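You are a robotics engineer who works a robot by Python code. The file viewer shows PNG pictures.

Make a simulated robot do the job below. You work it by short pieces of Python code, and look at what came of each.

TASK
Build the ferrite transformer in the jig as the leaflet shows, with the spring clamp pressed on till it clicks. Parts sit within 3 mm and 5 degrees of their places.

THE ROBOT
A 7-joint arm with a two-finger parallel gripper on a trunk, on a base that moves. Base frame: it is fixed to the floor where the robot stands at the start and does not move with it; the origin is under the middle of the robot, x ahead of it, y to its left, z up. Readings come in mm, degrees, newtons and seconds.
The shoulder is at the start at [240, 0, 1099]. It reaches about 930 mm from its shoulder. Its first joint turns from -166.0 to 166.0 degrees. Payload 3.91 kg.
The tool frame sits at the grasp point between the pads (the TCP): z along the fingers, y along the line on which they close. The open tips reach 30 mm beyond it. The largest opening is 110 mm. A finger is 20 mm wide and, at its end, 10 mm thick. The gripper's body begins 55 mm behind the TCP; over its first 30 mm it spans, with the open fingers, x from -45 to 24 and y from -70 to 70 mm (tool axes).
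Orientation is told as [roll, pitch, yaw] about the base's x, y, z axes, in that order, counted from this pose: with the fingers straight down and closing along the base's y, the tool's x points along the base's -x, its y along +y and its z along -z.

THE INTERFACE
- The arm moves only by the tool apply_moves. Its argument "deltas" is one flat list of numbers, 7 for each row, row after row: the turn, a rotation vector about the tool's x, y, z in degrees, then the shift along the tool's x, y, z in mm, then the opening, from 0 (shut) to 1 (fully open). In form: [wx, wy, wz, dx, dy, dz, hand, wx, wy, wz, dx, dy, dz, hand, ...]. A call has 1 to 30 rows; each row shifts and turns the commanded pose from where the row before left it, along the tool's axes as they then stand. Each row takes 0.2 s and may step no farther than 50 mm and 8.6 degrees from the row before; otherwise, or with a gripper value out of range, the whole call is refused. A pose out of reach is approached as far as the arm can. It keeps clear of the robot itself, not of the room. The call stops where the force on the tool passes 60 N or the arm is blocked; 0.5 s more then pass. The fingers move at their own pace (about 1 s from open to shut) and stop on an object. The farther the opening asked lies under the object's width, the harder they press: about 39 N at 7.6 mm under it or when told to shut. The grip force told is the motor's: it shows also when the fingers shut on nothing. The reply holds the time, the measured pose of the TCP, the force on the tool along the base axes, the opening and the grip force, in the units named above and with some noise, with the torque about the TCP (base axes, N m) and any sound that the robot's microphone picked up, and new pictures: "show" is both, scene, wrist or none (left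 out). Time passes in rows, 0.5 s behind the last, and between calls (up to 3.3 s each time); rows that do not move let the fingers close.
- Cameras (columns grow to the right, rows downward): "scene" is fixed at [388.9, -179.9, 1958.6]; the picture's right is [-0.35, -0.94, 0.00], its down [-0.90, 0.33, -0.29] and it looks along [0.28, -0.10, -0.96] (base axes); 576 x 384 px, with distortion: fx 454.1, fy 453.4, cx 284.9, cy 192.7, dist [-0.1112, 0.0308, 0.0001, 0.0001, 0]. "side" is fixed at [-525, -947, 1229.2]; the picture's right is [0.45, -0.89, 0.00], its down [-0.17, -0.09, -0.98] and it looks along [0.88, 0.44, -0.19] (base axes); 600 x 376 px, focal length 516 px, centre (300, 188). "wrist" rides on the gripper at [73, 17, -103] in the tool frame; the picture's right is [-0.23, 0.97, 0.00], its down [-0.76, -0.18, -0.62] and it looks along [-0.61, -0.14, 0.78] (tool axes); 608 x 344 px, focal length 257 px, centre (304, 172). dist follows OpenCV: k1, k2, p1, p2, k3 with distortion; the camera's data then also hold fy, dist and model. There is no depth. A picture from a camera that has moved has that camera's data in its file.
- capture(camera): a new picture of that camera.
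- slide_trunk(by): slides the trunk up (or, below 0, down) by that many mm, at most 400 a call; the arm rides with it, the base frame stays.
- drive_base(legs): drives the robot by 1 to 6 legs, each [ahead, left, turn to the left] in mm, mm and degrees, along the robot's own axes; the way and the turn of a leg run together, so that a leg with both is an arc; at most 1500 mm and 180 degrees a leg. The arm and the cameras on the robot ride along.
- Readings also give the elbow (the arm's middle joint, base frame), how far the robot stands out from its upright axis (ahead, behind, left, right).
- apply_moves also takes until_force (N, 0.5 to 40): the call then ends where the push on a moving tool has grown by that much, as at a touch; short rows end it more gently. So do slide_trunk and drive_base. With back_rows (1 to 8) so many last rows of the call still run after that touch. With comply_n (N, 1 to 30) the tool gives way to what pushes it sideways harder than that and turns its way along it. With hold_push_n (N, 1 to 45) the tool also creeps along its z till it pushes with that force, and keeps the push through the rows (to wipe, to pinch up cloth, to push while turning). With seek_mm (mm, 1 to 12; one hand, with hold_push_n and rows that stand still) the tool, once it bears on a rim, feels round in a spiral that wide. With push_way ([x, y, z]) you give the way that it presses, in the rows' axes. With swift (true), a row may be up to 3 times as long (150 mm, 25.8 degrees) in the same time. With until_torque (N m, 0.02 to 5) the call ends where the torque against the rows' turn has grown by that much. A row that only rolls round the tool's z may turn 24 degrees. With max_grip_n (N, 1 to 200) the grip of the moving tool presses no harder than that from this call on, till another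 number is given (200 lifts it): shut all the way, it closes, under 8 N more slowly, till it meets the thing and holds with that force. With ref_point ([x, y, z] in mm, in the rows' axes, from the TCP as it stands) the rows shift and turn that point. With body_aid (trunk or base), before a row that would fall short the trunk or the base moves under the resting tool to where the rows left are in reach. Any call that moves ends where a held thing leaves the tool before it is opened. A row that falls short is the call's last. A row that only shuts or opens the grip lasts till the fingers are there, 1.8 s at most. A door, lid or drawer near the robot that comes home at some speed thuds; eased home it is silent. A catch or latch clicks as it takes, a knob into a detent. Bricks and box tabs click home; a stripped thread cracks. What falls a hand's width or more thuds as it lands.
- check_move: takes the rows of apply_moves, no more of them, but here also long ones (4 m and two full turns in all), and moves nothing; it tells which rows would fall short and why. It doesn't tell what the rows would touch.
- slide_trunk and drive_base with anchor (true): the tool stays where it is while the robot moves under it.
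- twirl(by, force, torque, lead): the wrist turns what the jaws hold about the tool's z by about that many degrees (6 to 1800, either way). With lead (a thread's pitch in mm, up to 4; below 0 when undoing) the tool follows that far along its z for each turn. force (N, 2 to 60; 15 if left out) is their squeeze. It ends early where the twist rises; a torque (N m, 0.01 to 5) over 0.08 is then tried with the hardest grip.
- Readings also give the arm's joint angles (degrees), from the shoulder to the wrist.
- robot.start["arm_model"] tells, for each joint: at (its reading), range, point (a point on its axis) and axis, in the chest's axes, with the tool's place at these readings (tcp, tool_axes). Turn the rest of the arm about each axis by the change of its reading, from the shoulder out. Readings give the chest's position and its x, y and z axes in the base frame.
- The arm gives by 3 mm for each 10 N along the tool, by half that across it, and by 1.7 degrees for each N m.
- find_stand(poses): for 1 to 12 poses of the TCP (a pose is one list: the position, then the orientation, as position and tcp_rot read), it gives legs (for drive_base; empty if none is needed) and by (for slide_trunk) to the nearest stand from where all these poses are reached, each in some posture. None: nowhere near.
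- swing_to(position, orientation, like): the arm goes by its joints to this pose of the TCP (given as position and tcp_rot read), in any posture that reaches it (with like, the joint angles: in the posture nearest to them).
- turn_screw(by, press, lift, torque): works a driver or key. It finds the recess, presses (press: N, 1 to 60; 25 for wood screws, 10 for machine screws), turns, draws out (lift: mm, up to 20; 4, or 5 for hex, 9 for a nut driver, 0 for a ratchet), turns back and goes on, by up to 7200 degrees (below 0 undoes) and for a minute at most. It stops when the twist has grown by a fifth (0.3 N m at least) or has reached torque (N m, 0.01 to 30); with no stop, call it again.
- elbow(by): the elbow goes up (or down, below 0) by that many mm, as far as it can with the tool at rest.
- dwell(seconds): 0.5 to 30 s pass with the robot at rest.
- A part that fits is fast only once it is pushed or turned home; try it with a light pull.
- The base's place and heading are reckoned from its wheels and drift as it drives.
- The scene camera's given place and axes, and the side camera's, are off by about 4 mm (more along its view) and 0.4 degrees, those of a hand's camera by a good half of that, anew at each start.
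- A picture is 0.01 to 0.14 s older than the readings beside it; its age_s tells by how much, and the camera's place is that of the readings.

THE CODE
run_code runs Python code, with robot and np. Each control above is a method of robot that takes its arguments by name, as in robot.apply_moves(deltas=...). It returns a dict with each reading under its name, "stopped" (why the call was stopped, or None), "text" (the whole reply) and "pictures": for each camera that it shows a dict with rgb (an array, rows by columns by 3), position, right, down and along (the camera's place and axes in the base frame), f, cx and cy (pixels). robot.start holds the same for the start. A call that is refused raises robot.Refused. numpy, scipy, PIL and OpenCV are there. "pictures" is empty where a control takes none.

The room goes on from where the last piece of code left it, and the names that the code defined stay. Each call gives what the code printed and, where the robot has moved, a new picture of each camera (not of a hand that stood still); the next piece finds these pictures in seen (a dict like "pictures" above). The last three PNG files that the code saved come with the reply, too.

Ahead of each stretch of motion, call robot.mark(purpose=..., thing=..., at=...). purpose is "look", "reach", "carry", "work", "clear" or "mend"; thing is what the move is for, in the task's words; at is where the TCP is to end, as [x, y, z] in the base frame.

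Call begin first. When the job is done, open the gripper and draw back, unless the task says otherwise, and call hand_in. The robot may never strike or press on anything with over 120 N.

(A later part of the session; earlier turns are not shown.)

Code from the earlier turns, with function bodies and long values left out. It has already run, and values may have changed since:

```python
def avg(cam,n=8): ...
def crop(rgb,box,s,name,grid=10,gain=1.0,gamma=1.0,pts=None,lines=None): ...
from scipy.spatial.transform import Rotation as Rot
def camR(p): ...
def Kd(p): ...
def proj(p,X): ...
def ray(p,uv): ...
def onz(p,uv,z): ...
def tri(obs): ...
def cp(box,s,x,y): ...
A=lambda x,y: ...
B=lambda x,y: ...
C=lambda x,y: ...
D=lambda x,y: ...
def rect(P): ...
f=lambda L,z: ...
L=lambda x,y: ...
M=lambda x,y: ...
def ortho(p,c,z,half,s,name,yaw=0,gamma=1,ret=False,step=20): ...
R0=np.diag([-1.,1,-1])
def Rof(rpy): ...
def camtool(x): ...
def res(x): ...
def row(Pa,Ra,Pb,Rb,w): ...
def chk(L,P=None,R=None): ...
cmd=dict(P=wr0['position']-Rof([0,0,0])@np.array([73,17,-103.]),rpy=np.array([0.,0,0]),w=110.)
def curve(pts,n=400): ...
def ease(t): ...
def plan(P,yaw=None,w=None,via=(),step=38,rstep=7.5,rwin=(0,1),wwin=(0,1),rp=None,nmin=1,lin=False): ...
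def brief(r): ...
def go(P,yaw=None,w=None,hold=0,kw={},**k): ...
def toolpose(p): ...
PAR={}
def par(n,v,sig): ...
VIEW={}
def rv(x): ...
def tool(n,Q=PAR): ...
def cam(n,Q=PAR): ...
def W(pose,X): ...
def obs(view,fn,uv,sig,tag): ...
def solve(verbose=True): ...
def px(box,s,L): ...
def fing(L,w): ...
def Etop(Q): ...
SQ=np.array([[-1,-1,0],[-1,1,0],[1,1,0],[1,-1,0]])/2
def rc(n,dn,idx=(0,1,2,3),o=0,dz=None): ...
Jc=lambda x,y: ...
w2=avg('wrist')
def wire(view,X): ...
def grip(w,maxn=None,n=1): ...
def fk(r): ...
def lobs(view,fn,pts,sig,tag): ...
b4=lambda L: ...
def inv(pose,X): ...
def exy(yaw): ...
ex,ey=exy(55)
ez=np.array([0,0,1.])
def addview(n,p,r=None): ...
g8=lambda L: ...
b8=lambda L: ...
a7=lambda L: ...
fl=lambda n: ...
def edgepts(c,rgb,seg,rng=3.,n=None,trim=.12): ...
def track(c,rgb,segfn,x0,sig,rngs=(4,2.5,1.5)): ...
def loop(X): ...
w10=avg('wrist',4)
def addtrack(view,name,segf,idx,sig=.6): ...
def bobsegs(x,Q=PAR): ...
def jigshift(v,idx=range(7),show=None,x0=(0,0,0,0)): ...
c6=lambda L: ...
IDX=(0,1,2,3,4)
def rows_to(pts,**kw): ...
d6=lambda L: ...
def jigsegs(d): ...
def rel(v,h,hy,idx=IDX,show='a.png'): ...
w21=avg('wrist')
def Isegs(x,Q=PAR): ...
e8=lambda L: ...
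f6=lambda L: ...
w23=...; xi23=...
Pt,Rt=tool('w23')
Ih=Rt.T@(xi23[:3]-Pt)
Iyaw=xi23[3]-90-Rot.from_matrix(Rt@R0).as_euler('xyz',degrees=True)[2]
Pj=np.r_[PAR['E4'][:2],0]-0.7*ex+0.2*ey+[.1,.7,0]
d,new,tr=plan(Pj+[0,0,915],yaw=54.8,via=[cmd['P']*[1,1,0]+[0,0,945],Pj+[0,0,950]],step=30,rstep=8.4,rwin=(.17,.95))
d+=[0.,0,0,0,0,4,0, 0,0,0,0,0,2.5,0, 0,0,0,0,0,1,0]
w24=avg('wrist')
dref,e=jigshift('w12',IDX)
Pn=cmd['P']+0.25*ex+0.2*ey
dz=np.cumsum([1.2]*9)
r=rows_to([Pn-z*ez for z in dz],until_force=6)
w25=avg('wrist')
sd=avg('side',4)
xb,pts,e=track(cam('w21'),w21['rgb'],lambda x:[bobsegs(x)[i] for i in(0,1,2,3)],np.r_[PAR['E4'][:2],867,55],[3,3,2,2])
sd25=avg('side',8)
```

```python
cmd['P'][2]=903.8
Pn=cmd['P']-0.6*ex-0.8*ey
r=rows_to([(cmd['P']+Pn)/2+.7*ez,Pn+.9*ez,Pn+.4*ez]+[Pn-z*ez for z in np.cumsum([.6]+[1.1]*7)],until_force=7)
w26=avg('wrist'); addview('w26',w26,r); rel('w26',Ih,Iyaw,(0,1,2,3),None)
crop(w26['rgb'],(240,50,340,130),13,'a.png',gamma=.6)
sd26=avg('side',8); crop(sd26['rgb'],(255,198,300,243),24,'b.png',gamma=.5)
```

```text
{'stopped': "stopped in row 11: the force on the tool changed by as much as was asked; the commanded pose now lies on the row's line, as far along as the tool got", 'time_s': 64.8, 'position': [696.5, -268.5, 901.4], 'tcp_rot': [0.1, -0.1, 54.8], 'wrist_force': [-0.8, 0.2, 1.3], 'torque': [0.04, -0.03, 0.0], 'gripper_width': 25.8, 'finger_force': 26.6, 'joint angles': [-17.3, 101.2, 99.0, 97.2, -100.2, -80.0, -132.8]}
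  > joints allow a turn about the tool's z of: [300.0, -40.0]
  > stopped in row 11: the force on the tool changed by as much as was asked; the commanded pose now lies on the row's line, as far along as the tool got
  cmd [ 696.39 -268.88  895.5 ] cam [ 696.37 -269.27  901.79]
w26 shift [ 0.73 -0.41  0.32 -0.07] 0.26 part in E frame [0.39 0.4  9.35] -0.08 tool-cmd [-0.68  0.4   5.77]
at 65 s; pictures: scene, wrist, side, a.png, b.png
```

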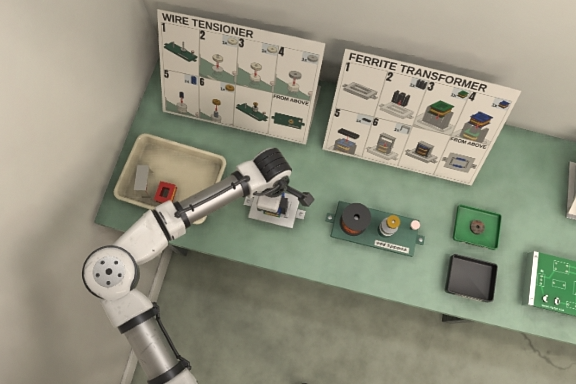

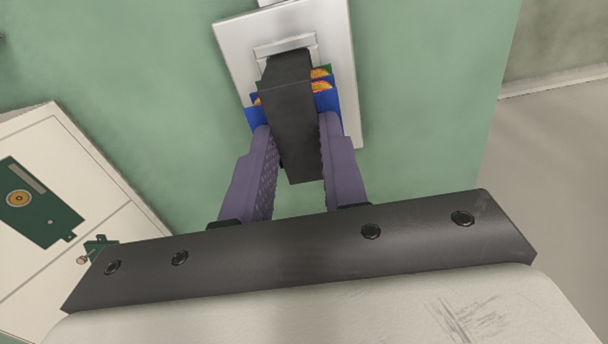

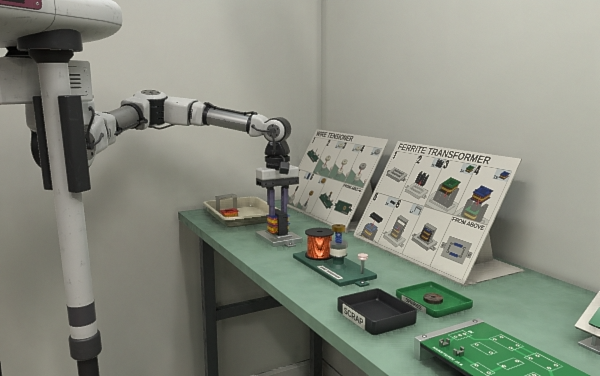

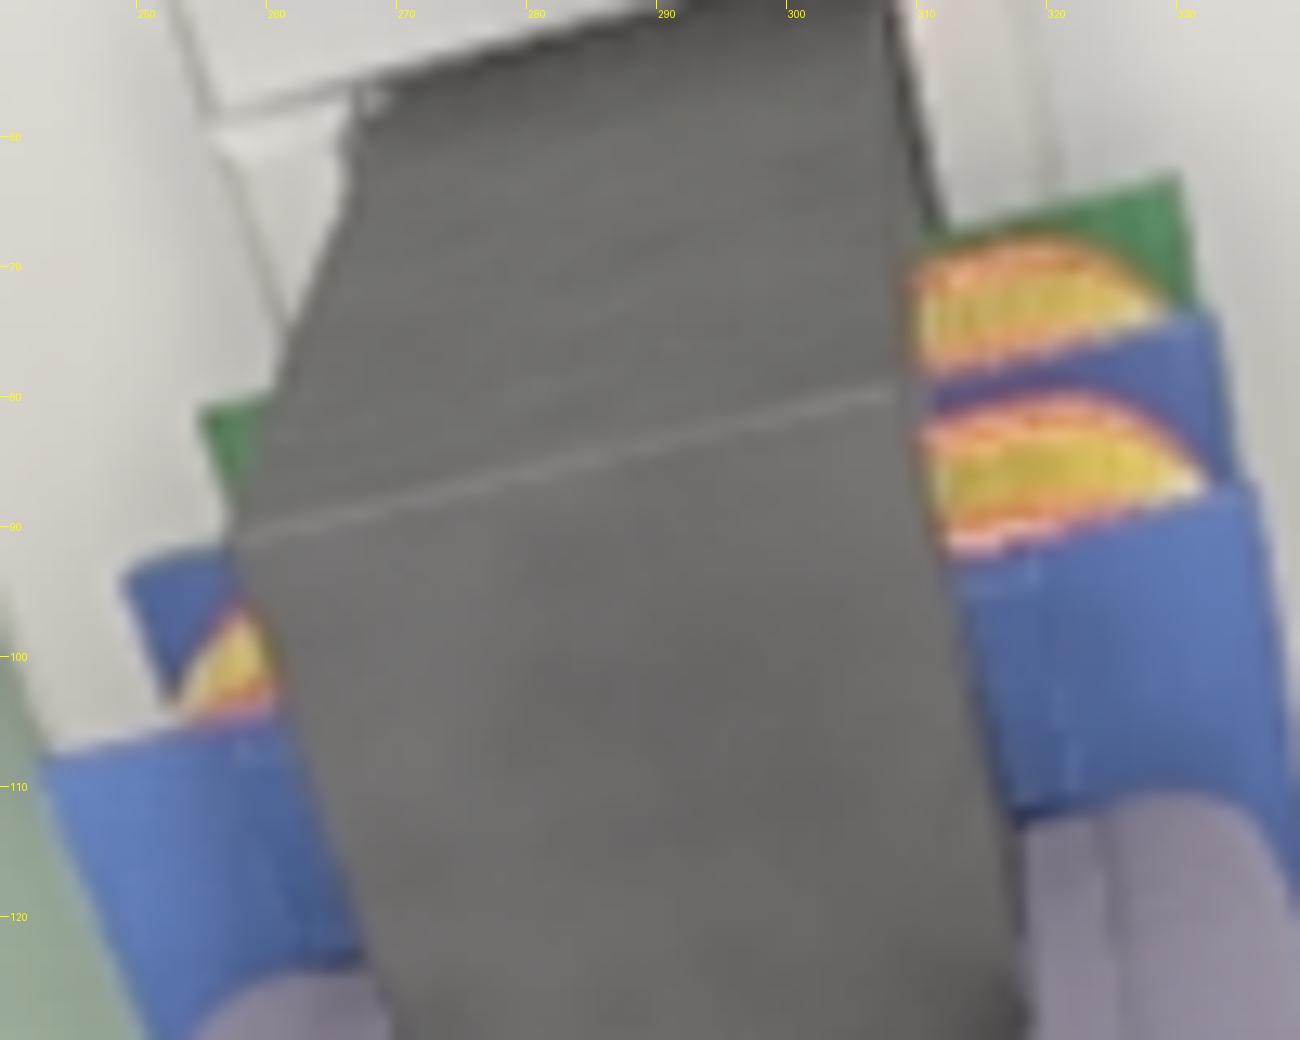

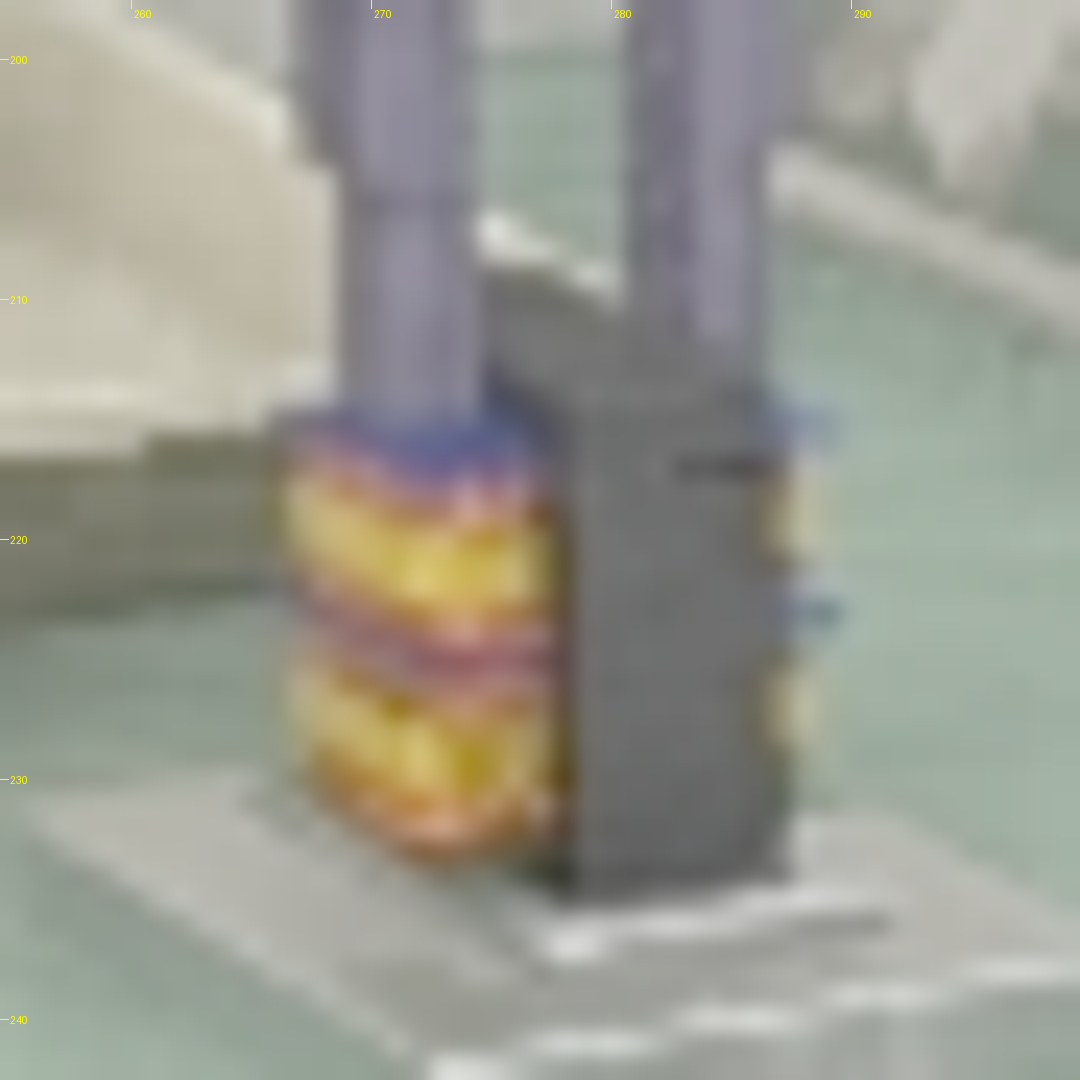

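```python
crop(w2['rgb'],(340,20,560,180),6,'a.png',gamma=.9)
crop(w23['rgb'],(450,0,608,200),6,'b.png',gamma=.9)
crop(w10['rgb'],(440,105,560,240),9,'c.png',gamma=.9)
```

```text
at 65 s; pictures: a.png, b.png, c.png
```

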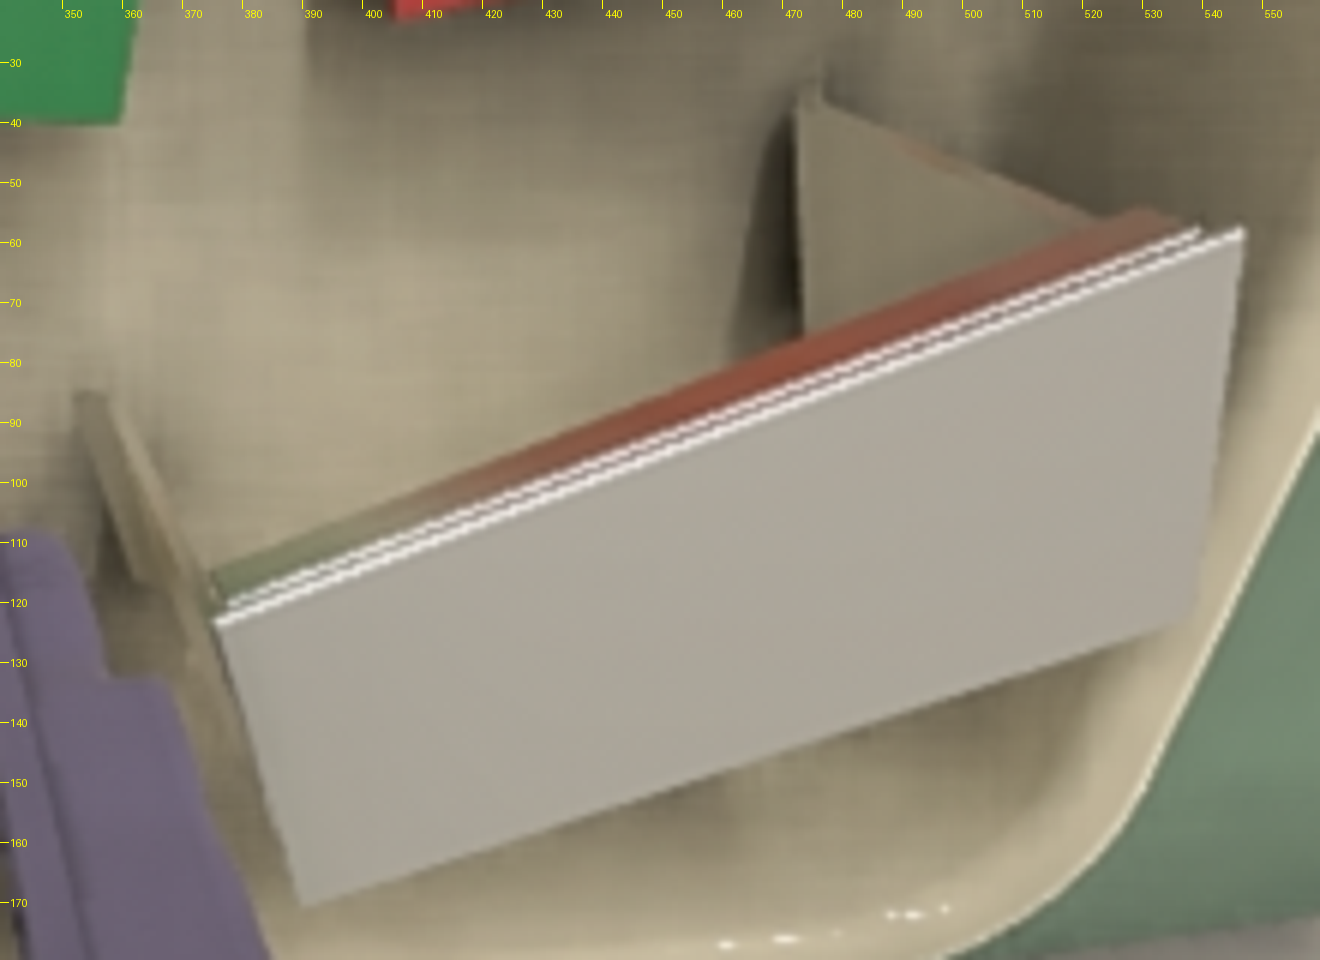

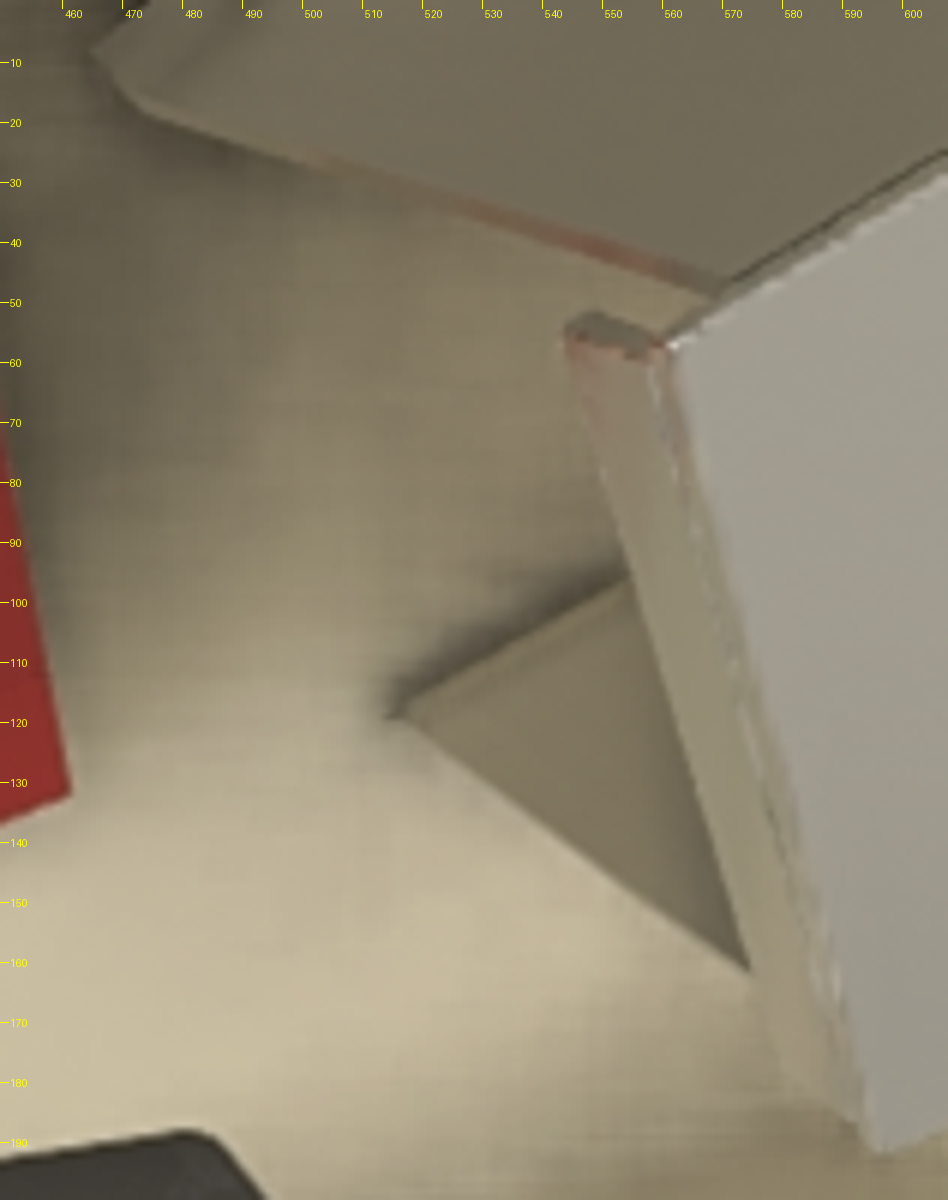

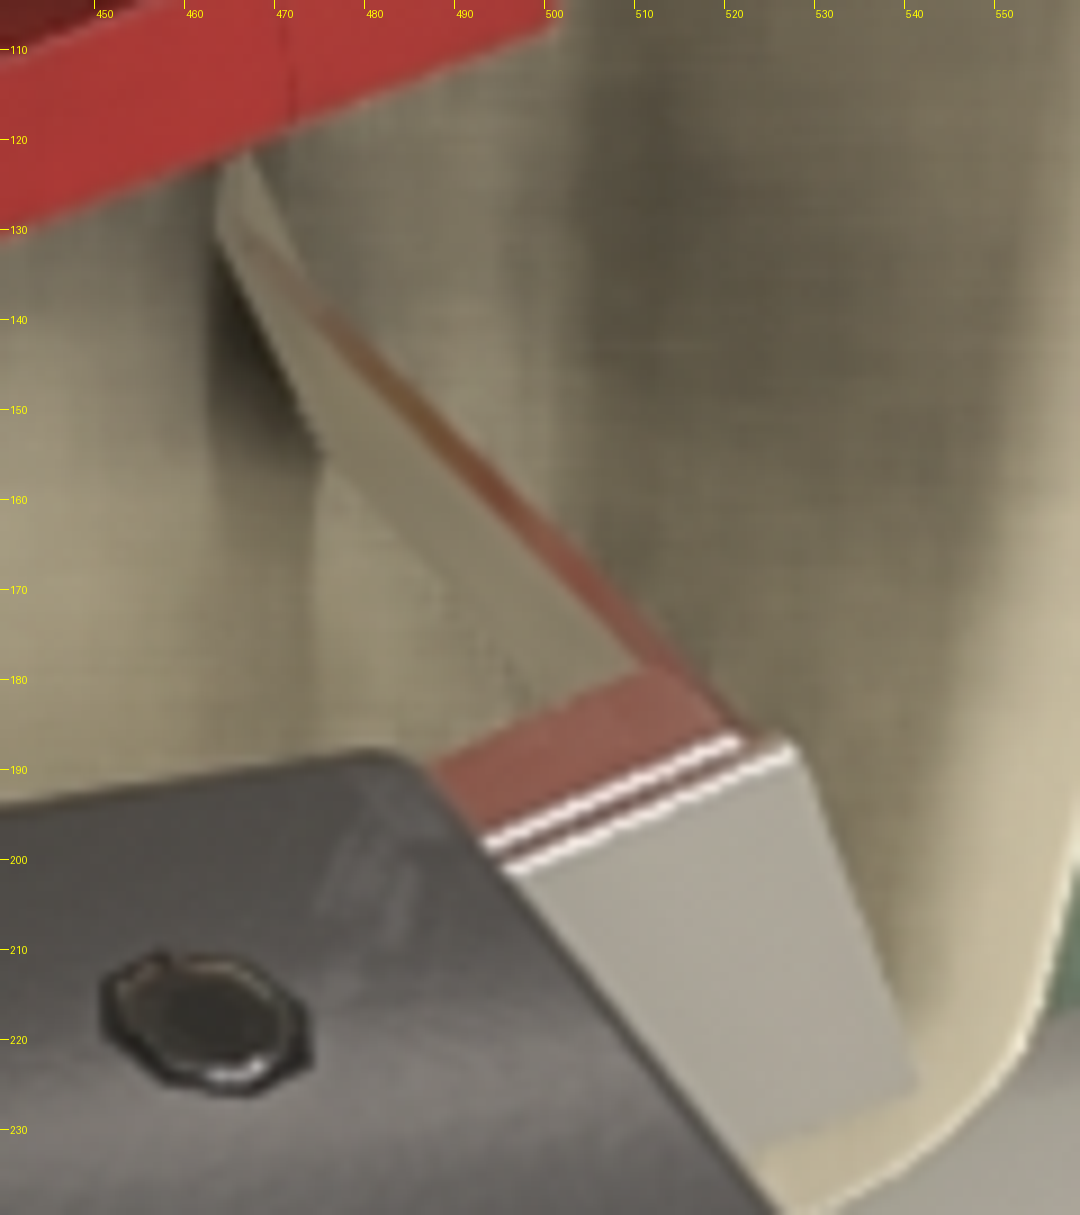

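```python
cmd['P'][2]=901.3
robot.mark(purpose='clear',thing='I core bar',at=[696,-269,930])
r=grip(42)
w27=avg('wrist'); addview('w27',w27,r)
Pc=np.r_[PAR['C0'][:2],0]+[-.3,-.3,0]
robot.mark(purpose='reach',thing='spring clamp',at=[float(Pc[0]),float(Pc[1]),883])
r=go(Pc+[0,0,905],yaw=-22.5,via=[cmd['P']*[1,1,0]+[0,0,960],Pc+[0,0,950]],step=34,rstep=8.0,rwin=(.17,.92),hold=1)
w28=avg('wrist'); addview('w28',w28,r)
def Csegs(x,Q=PAR): return loop(W(x,SQ*[*Q['Cd'],0]))
x,pts,e=track(cam('w28'),w28['rgb'],Csegs,PAR['C0'],[3,3,.3,2]); print(x,e)
print('TCP in C frame',inv(x,tool('w28')[0]))
crop(w28['rgb'],(225,30,375,190),8,'a.png',gamma=.9,pts=pts,lines=[wire('w28',s) for s in Csegs(x)])
crop(w27['rgb'],(185,0,385,200),6,'b.png',gamma=.6)
```

```text
{'stopped': None, 'time_s': 65.5, 'position': [696.3, -267.8, 900.1], 'tcp_rot': [0.2, -0.2, 54.8], 'wrist_force': [-0.2, 0.0, -0.1], 'torque': [-0.03, 0.01, 0.0], 'gripper_width': 42.2, 'finger_force': 0.0, 'joint angles': [-17.4, 101.1, 99.0, 97.2, -100.1, -80.0, -132.8]}
  > mean force: [0.05, -0.19, 0.29]
  > joints allow a turn about the tool's z of: [300.0, -40.0]
{'stopped': None, 'time_s': 69.3, 'position': [880.2, 31.7, 902.6], 'tcp_rot': [-0.3, 0.2, -22.3], 'wrist_force': [-0.8, 0.3, 0.1], 'torque': [0.02, -0.03, 0.04], 'gripper_width': 42.2, 'finger_force': 0.0, 'joint angles': [-35.8, 93.8, 94.4, 66.1, -95.6, -87.6, -7.8]}
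  > joints allow a turn about the tool's z of: [180.0, -160.0]
  cmd [879.55  31.09 905.  ] [  0.    0.  -22.5]  from cam [880.26  30.81 902.42] [ -0.29   0.21 -22.41]
[879.58  31.8  860.27  67.37] 0.18937745711353934
TCP in C frame [[-0.25 -0.81 42.24]]
at 69 s; pictures: scene, wrist, side, a.png, b.png
```

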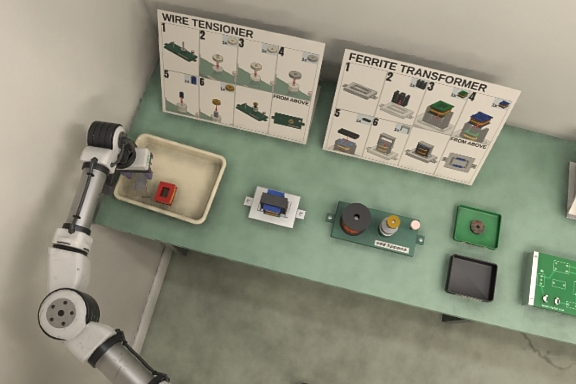

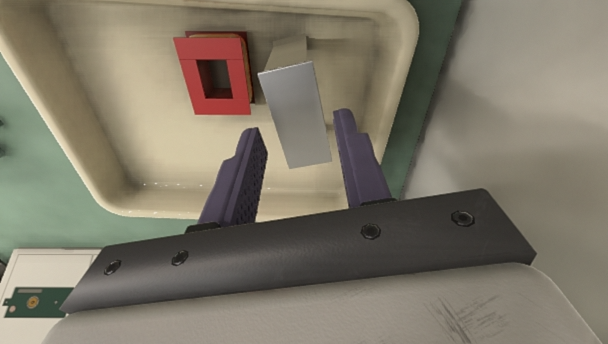

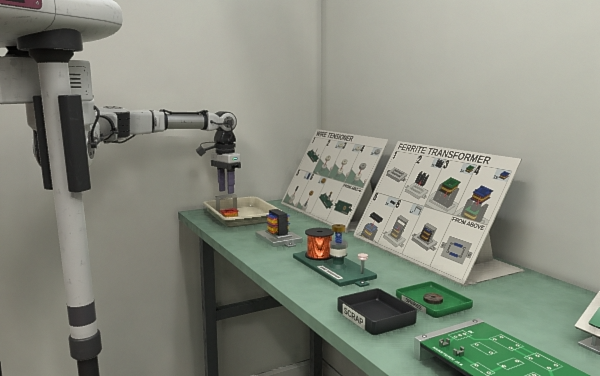

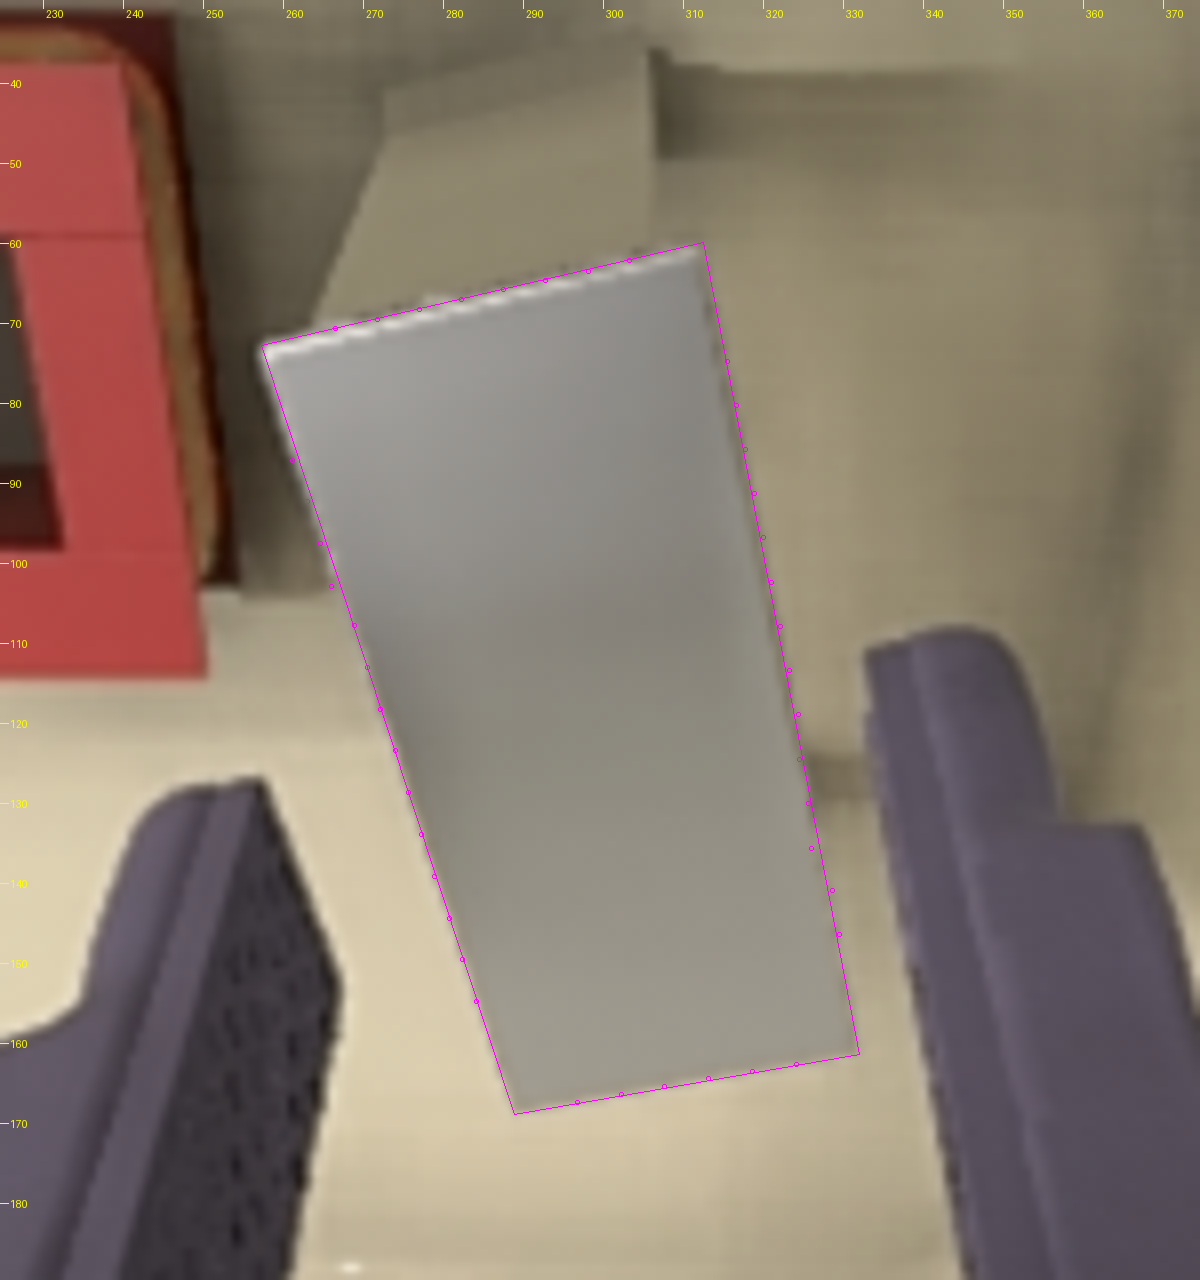

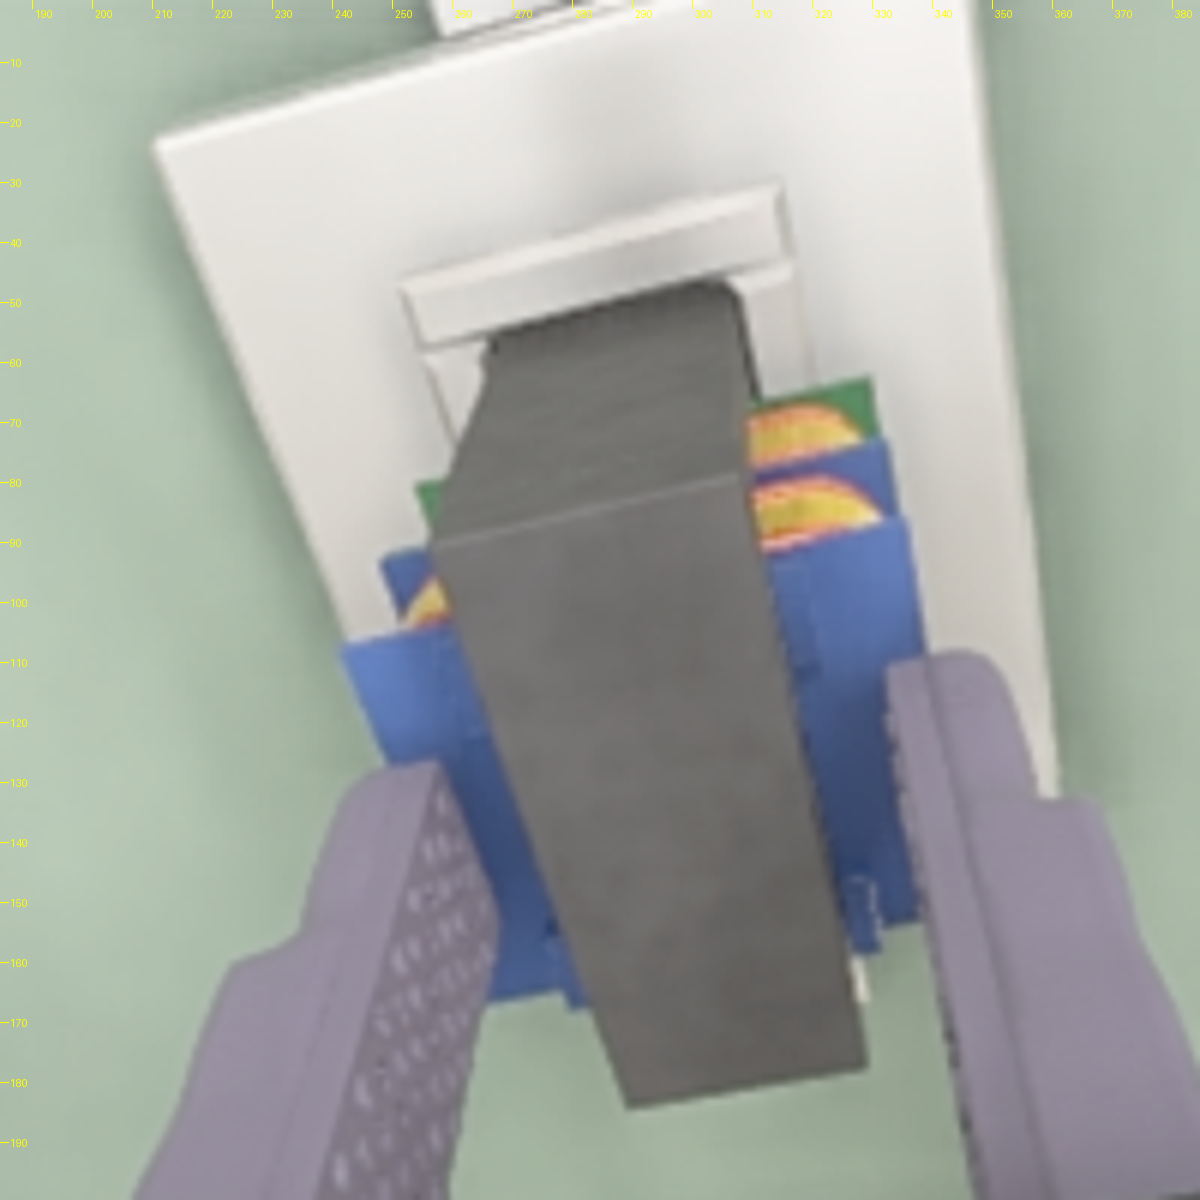

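```python
cx_,cy_=exy(67.5)
Pn=cmd['P']+0.3*cx_+0.8*cy_
r=go(Pn-19.3*ez,via=[Pn-6*ez],step=7)
if abs(r['wrist_force'][2])<3:
    r=grip(0,40)
    w29=avg('wrist'); addview('w29',w29,r)
    part=lambda s,u,v:np.array([s[0]+(s[1]-s[0])*u,s[0]+(s[1]-s[0])*v])
    Cs=lambda x:[part(Csegs(x)[0],.6,1),part(Csegs(x)[0],0,.3),Csegs(x)[1],part(Csegs(x)[2],0,.3),part(Csegs(x)[3],.2,1)]
    x,pts,e=track(cam('w29'),w29['rgb'],Cs,PAR['C0'],[3,3,.3,2]); print(x,e); xc29=x
    print('TCP in C frame',inv(x,tool('w29')[0]))
    crop(w29['rgb'],(225,30,375,200),7,'a.png',gamma=.9,pts=pts,lines=[wire('w29',s) for s in Csegs(x)])
    for v in('w28','w29'):
        xr,pts,e=track(cam(v),VIEW[v]['rgb'],bobsegs,PAR['R0'],[3,3,2,2]); print(xr-PAR['R0'],e)
```

```text
{'stopped': None, 'time_s': 70.5, 'position': [878.9, 31.0, 882.6], 'tcp_rot': [-0.2, 0.2, -22.2], 'wrist_force': [0.3, -0.1, 0.1], 'torque': [-0.03, 0.03, 0.02], 'gripper_width': 42.2, 'finger_force': 0.0, 'joint angles': [-36.0, 92.2, 95.0, 66.5, -94.2, -86.4, -8.1]}
  > joints allow a turn about the tool's z of: [180.0, -160.0]
  cmd [878.93  31.67 885.7 ] [  0.    0.  -22.5]  from cam [877.79  30.89 883.15] [ -0.27   0.26 -22.41]
{'stopped': None, 'time_s': 71.4, 'position': [879.1, 31.5, 884.8], 'tcp_rot': [-0.1, 0.3, -22.3], 'wrist_force': [-0.2, -0.5, 0.2], 'torque': [0.02, 0.0, -0.02], 'gripper_width': 30.7, 'finger_force': 39.1, 'joint angles': [-35.8, 92.1, 95.0, 66.3, -94.2, -86.5, -8.0]}
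  > mean force: [-0.28, 0.16, 0.26]
  > joints allow a turn about the tool's z of: [180.0, -160.0]
[878.64  30.33 860.56  67.63] 0.09584528455983153
TCP in C frame [[ 0.18  0.18 23.56]]
[-0.22 -0.65 -1.43 -0.04] 0.12551905835913701
[-1.19 -1.23 -0.58  0.14] 0.12124964315183784
at 71 s; pictures: scene, wrist, side, a.png
```

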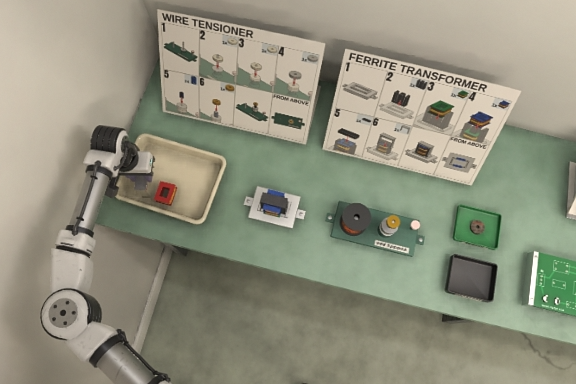

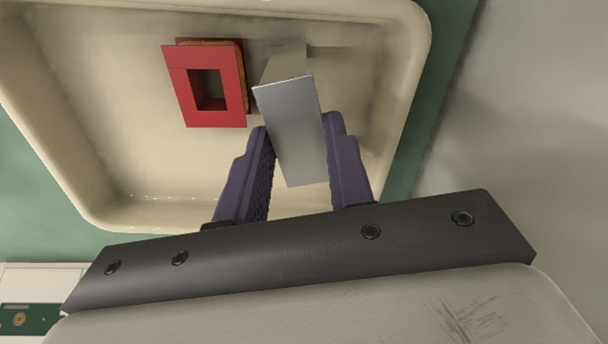

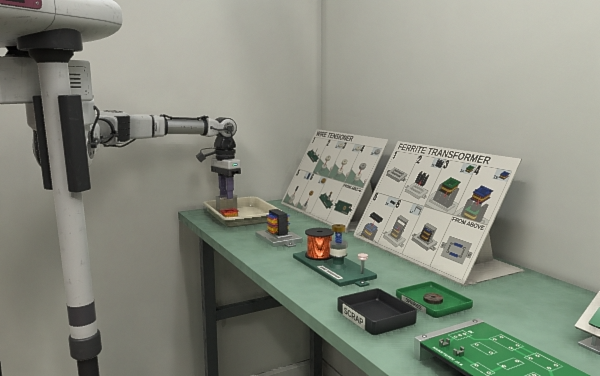

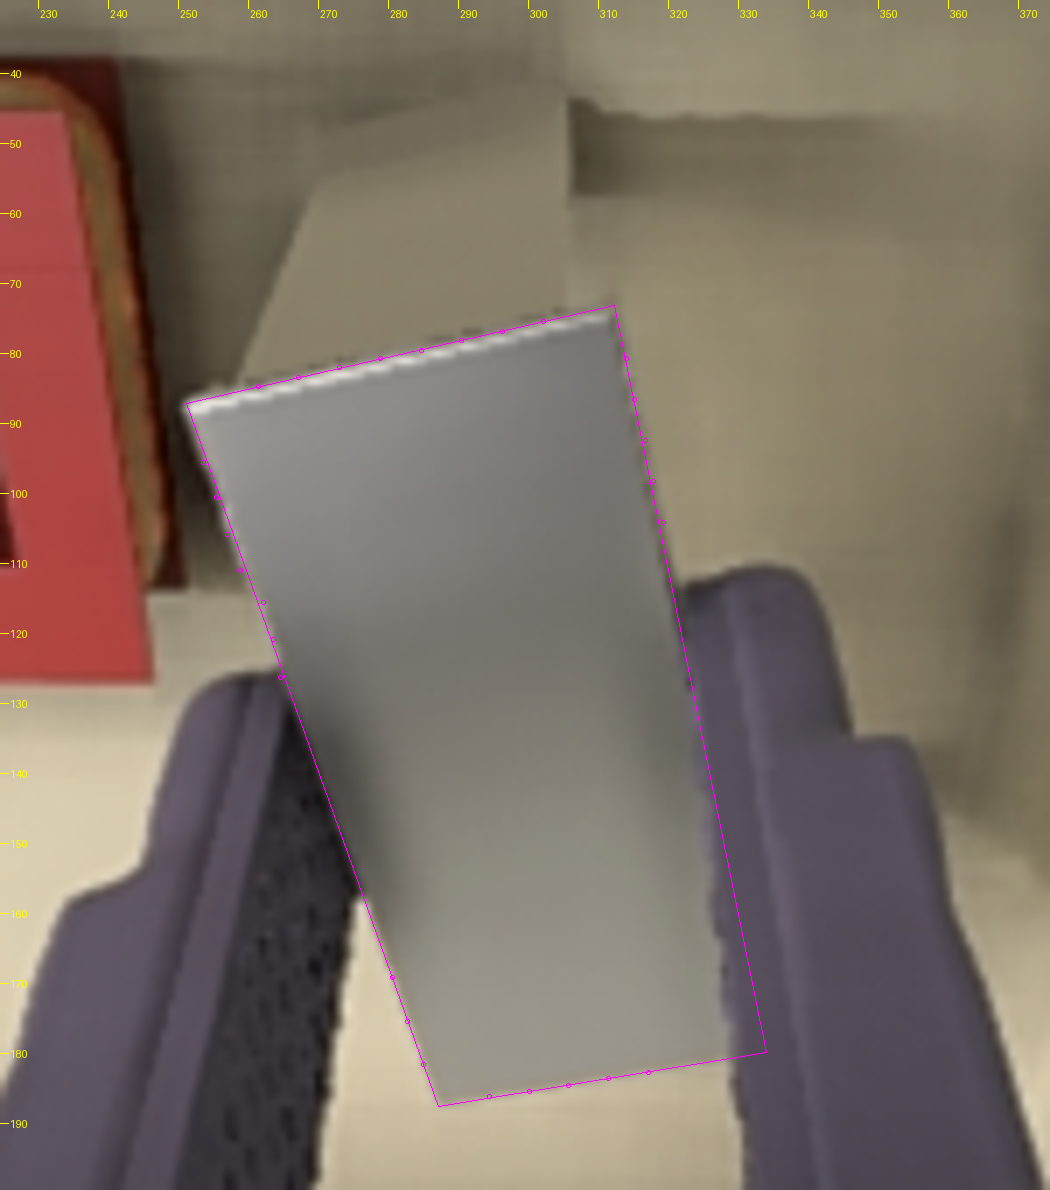

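```python
Pt,Rt=tool('w29'); Ch=Rt.T@(xc29[:3]-Pt); Cyaw=xc29[3]-90-Rot.from_matrix(Rt@R0).as_euler('xyz',degrees=True)[2]; Cf=Rt.T@(xc29[:3]-59.5*ez-Pt); print(Ch,Cf,Cyaw)
d27,e=jigshift('w27',(0,1,2)); d27=d27-dref
xi,pts,e=track(cam('w27'),w27['rgb'],Isegs,np.r_[PAR['E4'][:2]+d27[:2],877+d27[2],145],[3,3,.5,2],rngs=(3,2,1.5)); print('I in E frame',inv(PAR['E4']+d27,xi[:3]),xi[3]-90-PAR['E4'][3]-d27[3],e)
Pj=np.r_[PAR['E4'][:2],0]+0.1*ex+0.3*ey+[.2,.4,0]; print(Pj)
robot.mark(purpose='carry',thing='spring clamp',at=[float(Pj[0]),float(Pj[1]),910])
d,new,tr=plan(Pj+[0,0,976],yaw=54.9,via=[cmd['P']*[1,1,0]+[0,0,1000],Pj+[0,0,1015]],step=32,rstep=8.0,rwin=(.2,.92))
print(tr[[2,3,4,5,-6,-5,-4,-3,-2]])
d+=[0.,0,0,0,0,4,0, 0,0,0,0,0,2.5,0, 0,0,0,0,0,1,0]; print(len(d)/7)
r=robot.apply_moves(deltas=d,show='wrist'); cmd.update(new); cmd['P']=cmd['P']-7.5*ez; brief(r)
w30=avg('wrist'); addview('w30',w30,r)
rel('w30',Cf,Cyaw,(0,1),None)
crop(w30['rgb'],(215,0,365,200),6,'a.png',gamma=.7)
sd30=avg('side',8); crop(sd30['rgb'],(250,175,305,243),16,'b.png',gamma=.7)
```

```text
[-0.29 -0.11 23.56] [-0.58  0.06 83.06] -0.04724061076546704
I in E frame [[0.31 0.48 9.46]] -0.4101903705992823 0.13469204877558294
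[ 696.57 -267.84    0.  ]
[[ 875.98   26.82  923.37  -22.5     0.  ]
 [ 871.64   19.7   941.79  -21.8     0.  ]
 [ 864.2     7.48  960.32  -17.84    0.  ]
 [ 853.54  -10.03  976.59  -13.1     0.  ]
 [ 732.96 -208.07 1006.72   38.4     0.  ]
 [ 720.85 -227.96 1003.87   44.04    0.  ]
 [ 710.58 -244.83  999.43   48.99    0.  ]
 [ 702.61 -257.92  992.99   53.18    0.  ]
 [ 697.78 -265.85  984.36   54.9     0.  ]]
22.0
{'stopped': None, 'time_s': 76.2, 'position': [697.5, -266.9, 967.9], 'tcp_rot': [0.1, 0.0, 54.7], 'wrist_force': [0.4, -0.4, -0.4], 'torque': [0.0, -0.01, -0.01], 'gripper_width': 30.7, 'finger_force': 39.0, 'joint angles': [-17.8, 108.2, 95.8, 95.7, -107.8, -82.8, -130.5]}
  > joints allow a turn about the tool's z of: [300.0, -40.0]
w30 shift [ 0.07  0.03 -1.57 -0.3 ] 0.15 part in E frame [ 1.28 -0.13 18.61] -0.1 tool-cmd [ 0.7  -0.2   0.64]
at 76 s; pictures: scene, wrist, side, a.png, b.png
```

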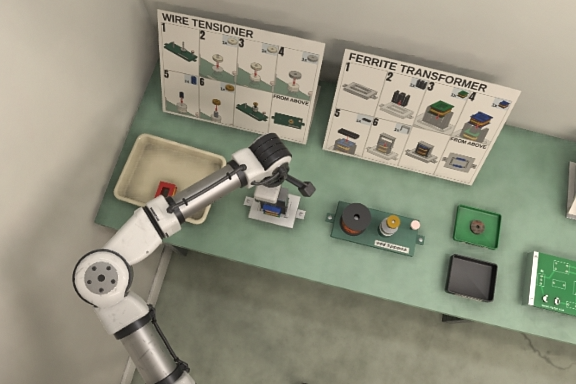

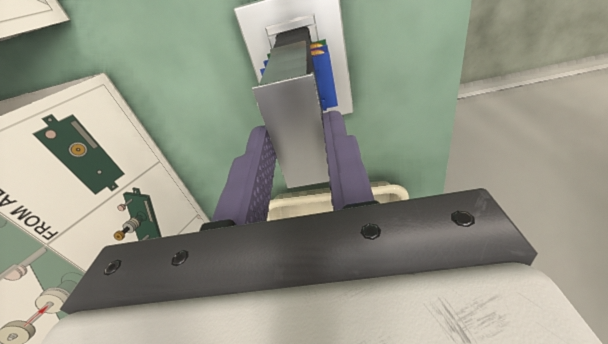

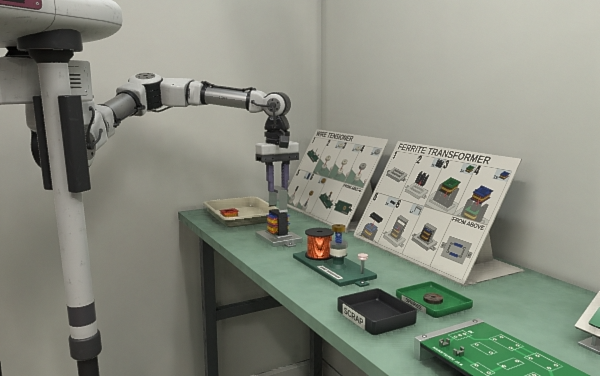

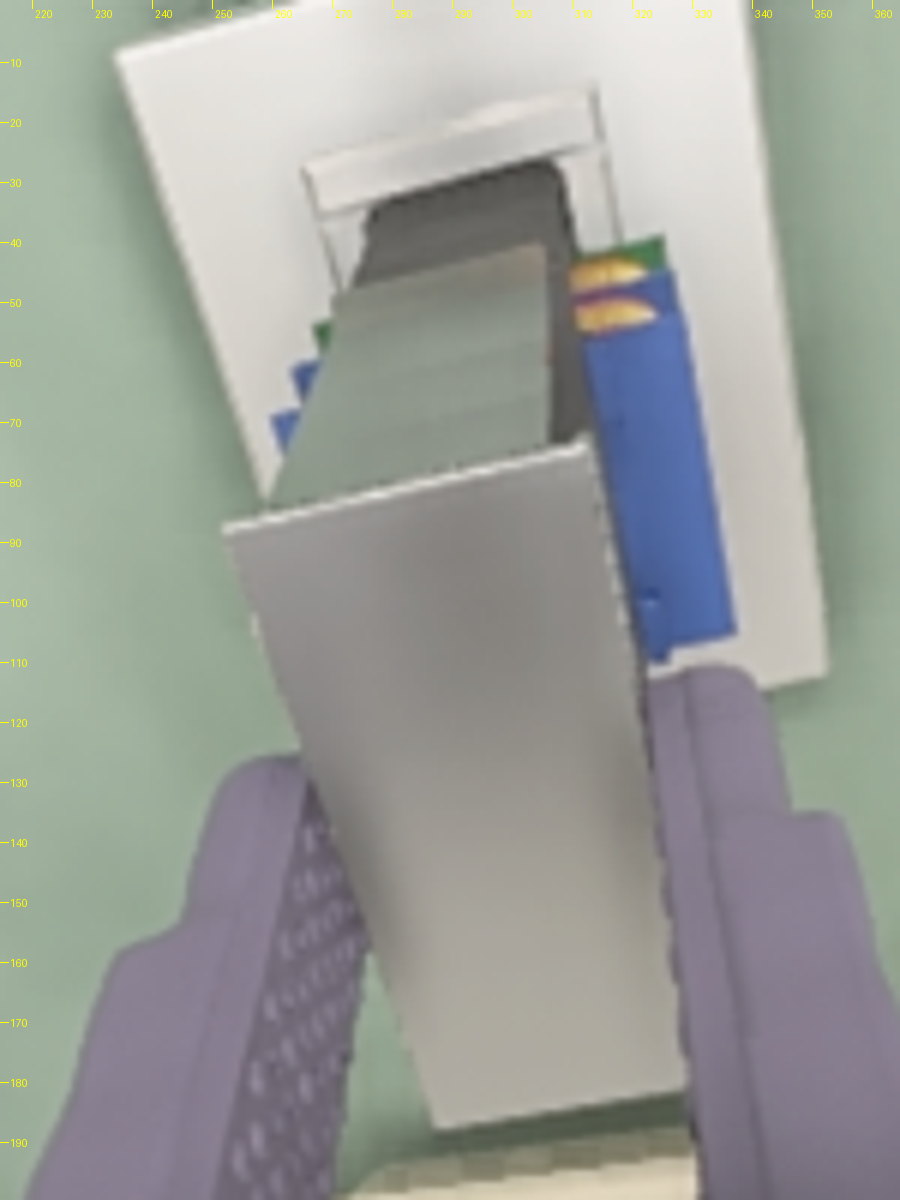

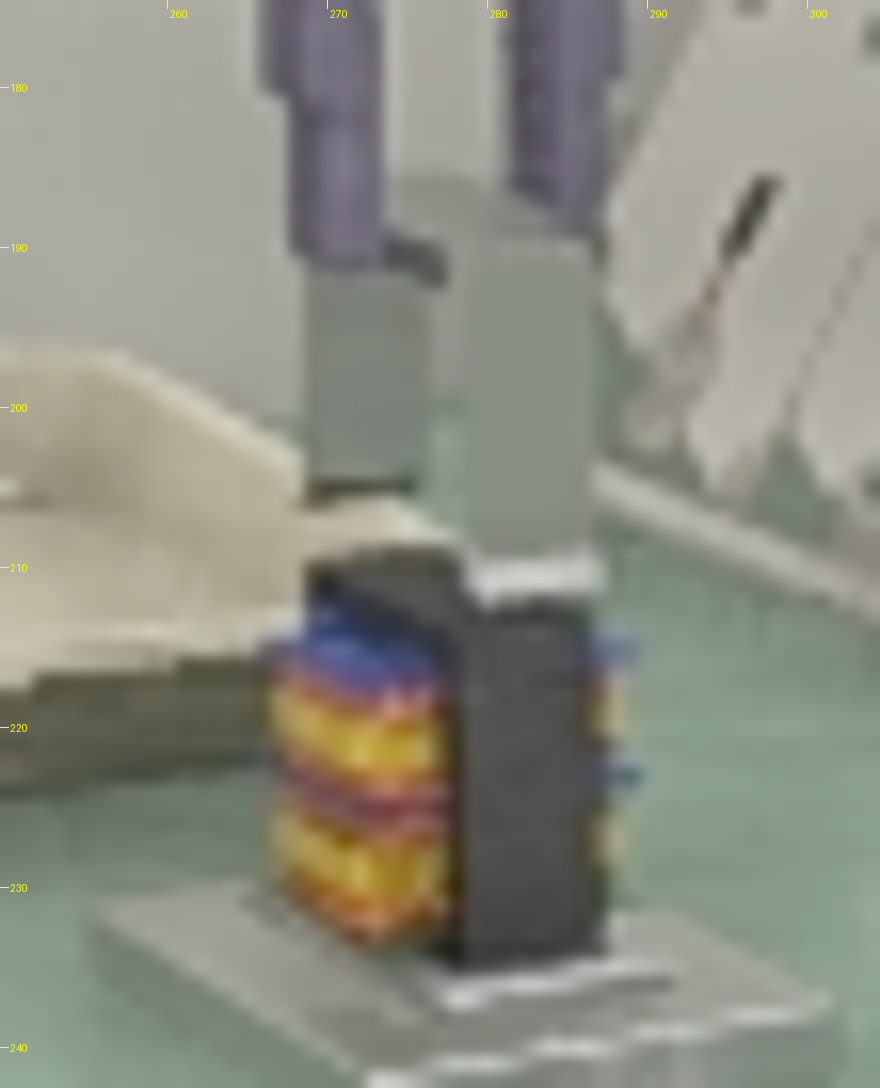

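```python
o,y=rel('w30',Cf,Cyaw,(0,1,2),None)
o2,y2=rel('w30',Ch,Cyaw,(0,1,2),None)
cor=-(o[0]-0.2)*ex-(o[1]-0.3)*ey; print(cor)
if np.linalg.norm(cor)<2.5:
    Pn=cmd['P']+cor
    dz=np.cumsum([2,2.5,2,2,2,2,2,2.5,3,4,4.5,4.5,4.5,4.5,4.5,4,3,2,1]); print(dz[-1])
    r=rows_to([Pn-z*ez for z in dz],until_force=10)
    w31=avg('wrist'); addview('w31',w31,r); rel('w31',Ch,Cyaw,(0,1,2),'a.png')
    sd31=avg('side',8); crop(sd31['rgb'],(250,185,305,243),16,'b.png',gamma=.7)
```

```text
w30 shift [-0.03 -0.15 -1.54 -0.31] 0.09 part in E frame [ 1.49 -0.12 18.58] -0.09 tool-cmd [ 0.81 -0.02  0.61]
w30 shift [-0.03 -0.15 -1.54 -0.31] 0.09 part in E frame [ 1.26 -0.38 78.08] -0.09 tool-cmd [ 0.81 -0.02  0.61]
[-1.08 -0.82  0.  ]
56.5
{'stopped': None, 'time_s': 80.4, 'position': [695.0, -268.5, 911.8], 'tcp_rot': [0.1, 0.0, 54.7], 'wrist_force': [-0.1, -0.2, -1.2], 'torque': [-0.04, 0.0, -0.01], 'gripper_width': 30.7, 'finger_force': 39.3, 'joint angles': [-17.1, 104.2, 100.3, 97.2, -103.1, -78.4, -132.1]}
  > joints allow a turn about the tool's z of: [300.0, -50.0]
  cmd [ 695.49 -268.66  912.  ] cam [ 695.39 -269.04  909.52]
w31 shift [-0.62 -0.29  0.28 -0.24] 0.17 part in E frame [-0.14  0.53 19.35] -0.15 tool-cmd [ 0.33  0.18 -1.62]
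at 80 s; pictures: scene, wrist, side, a.png, b.png
```

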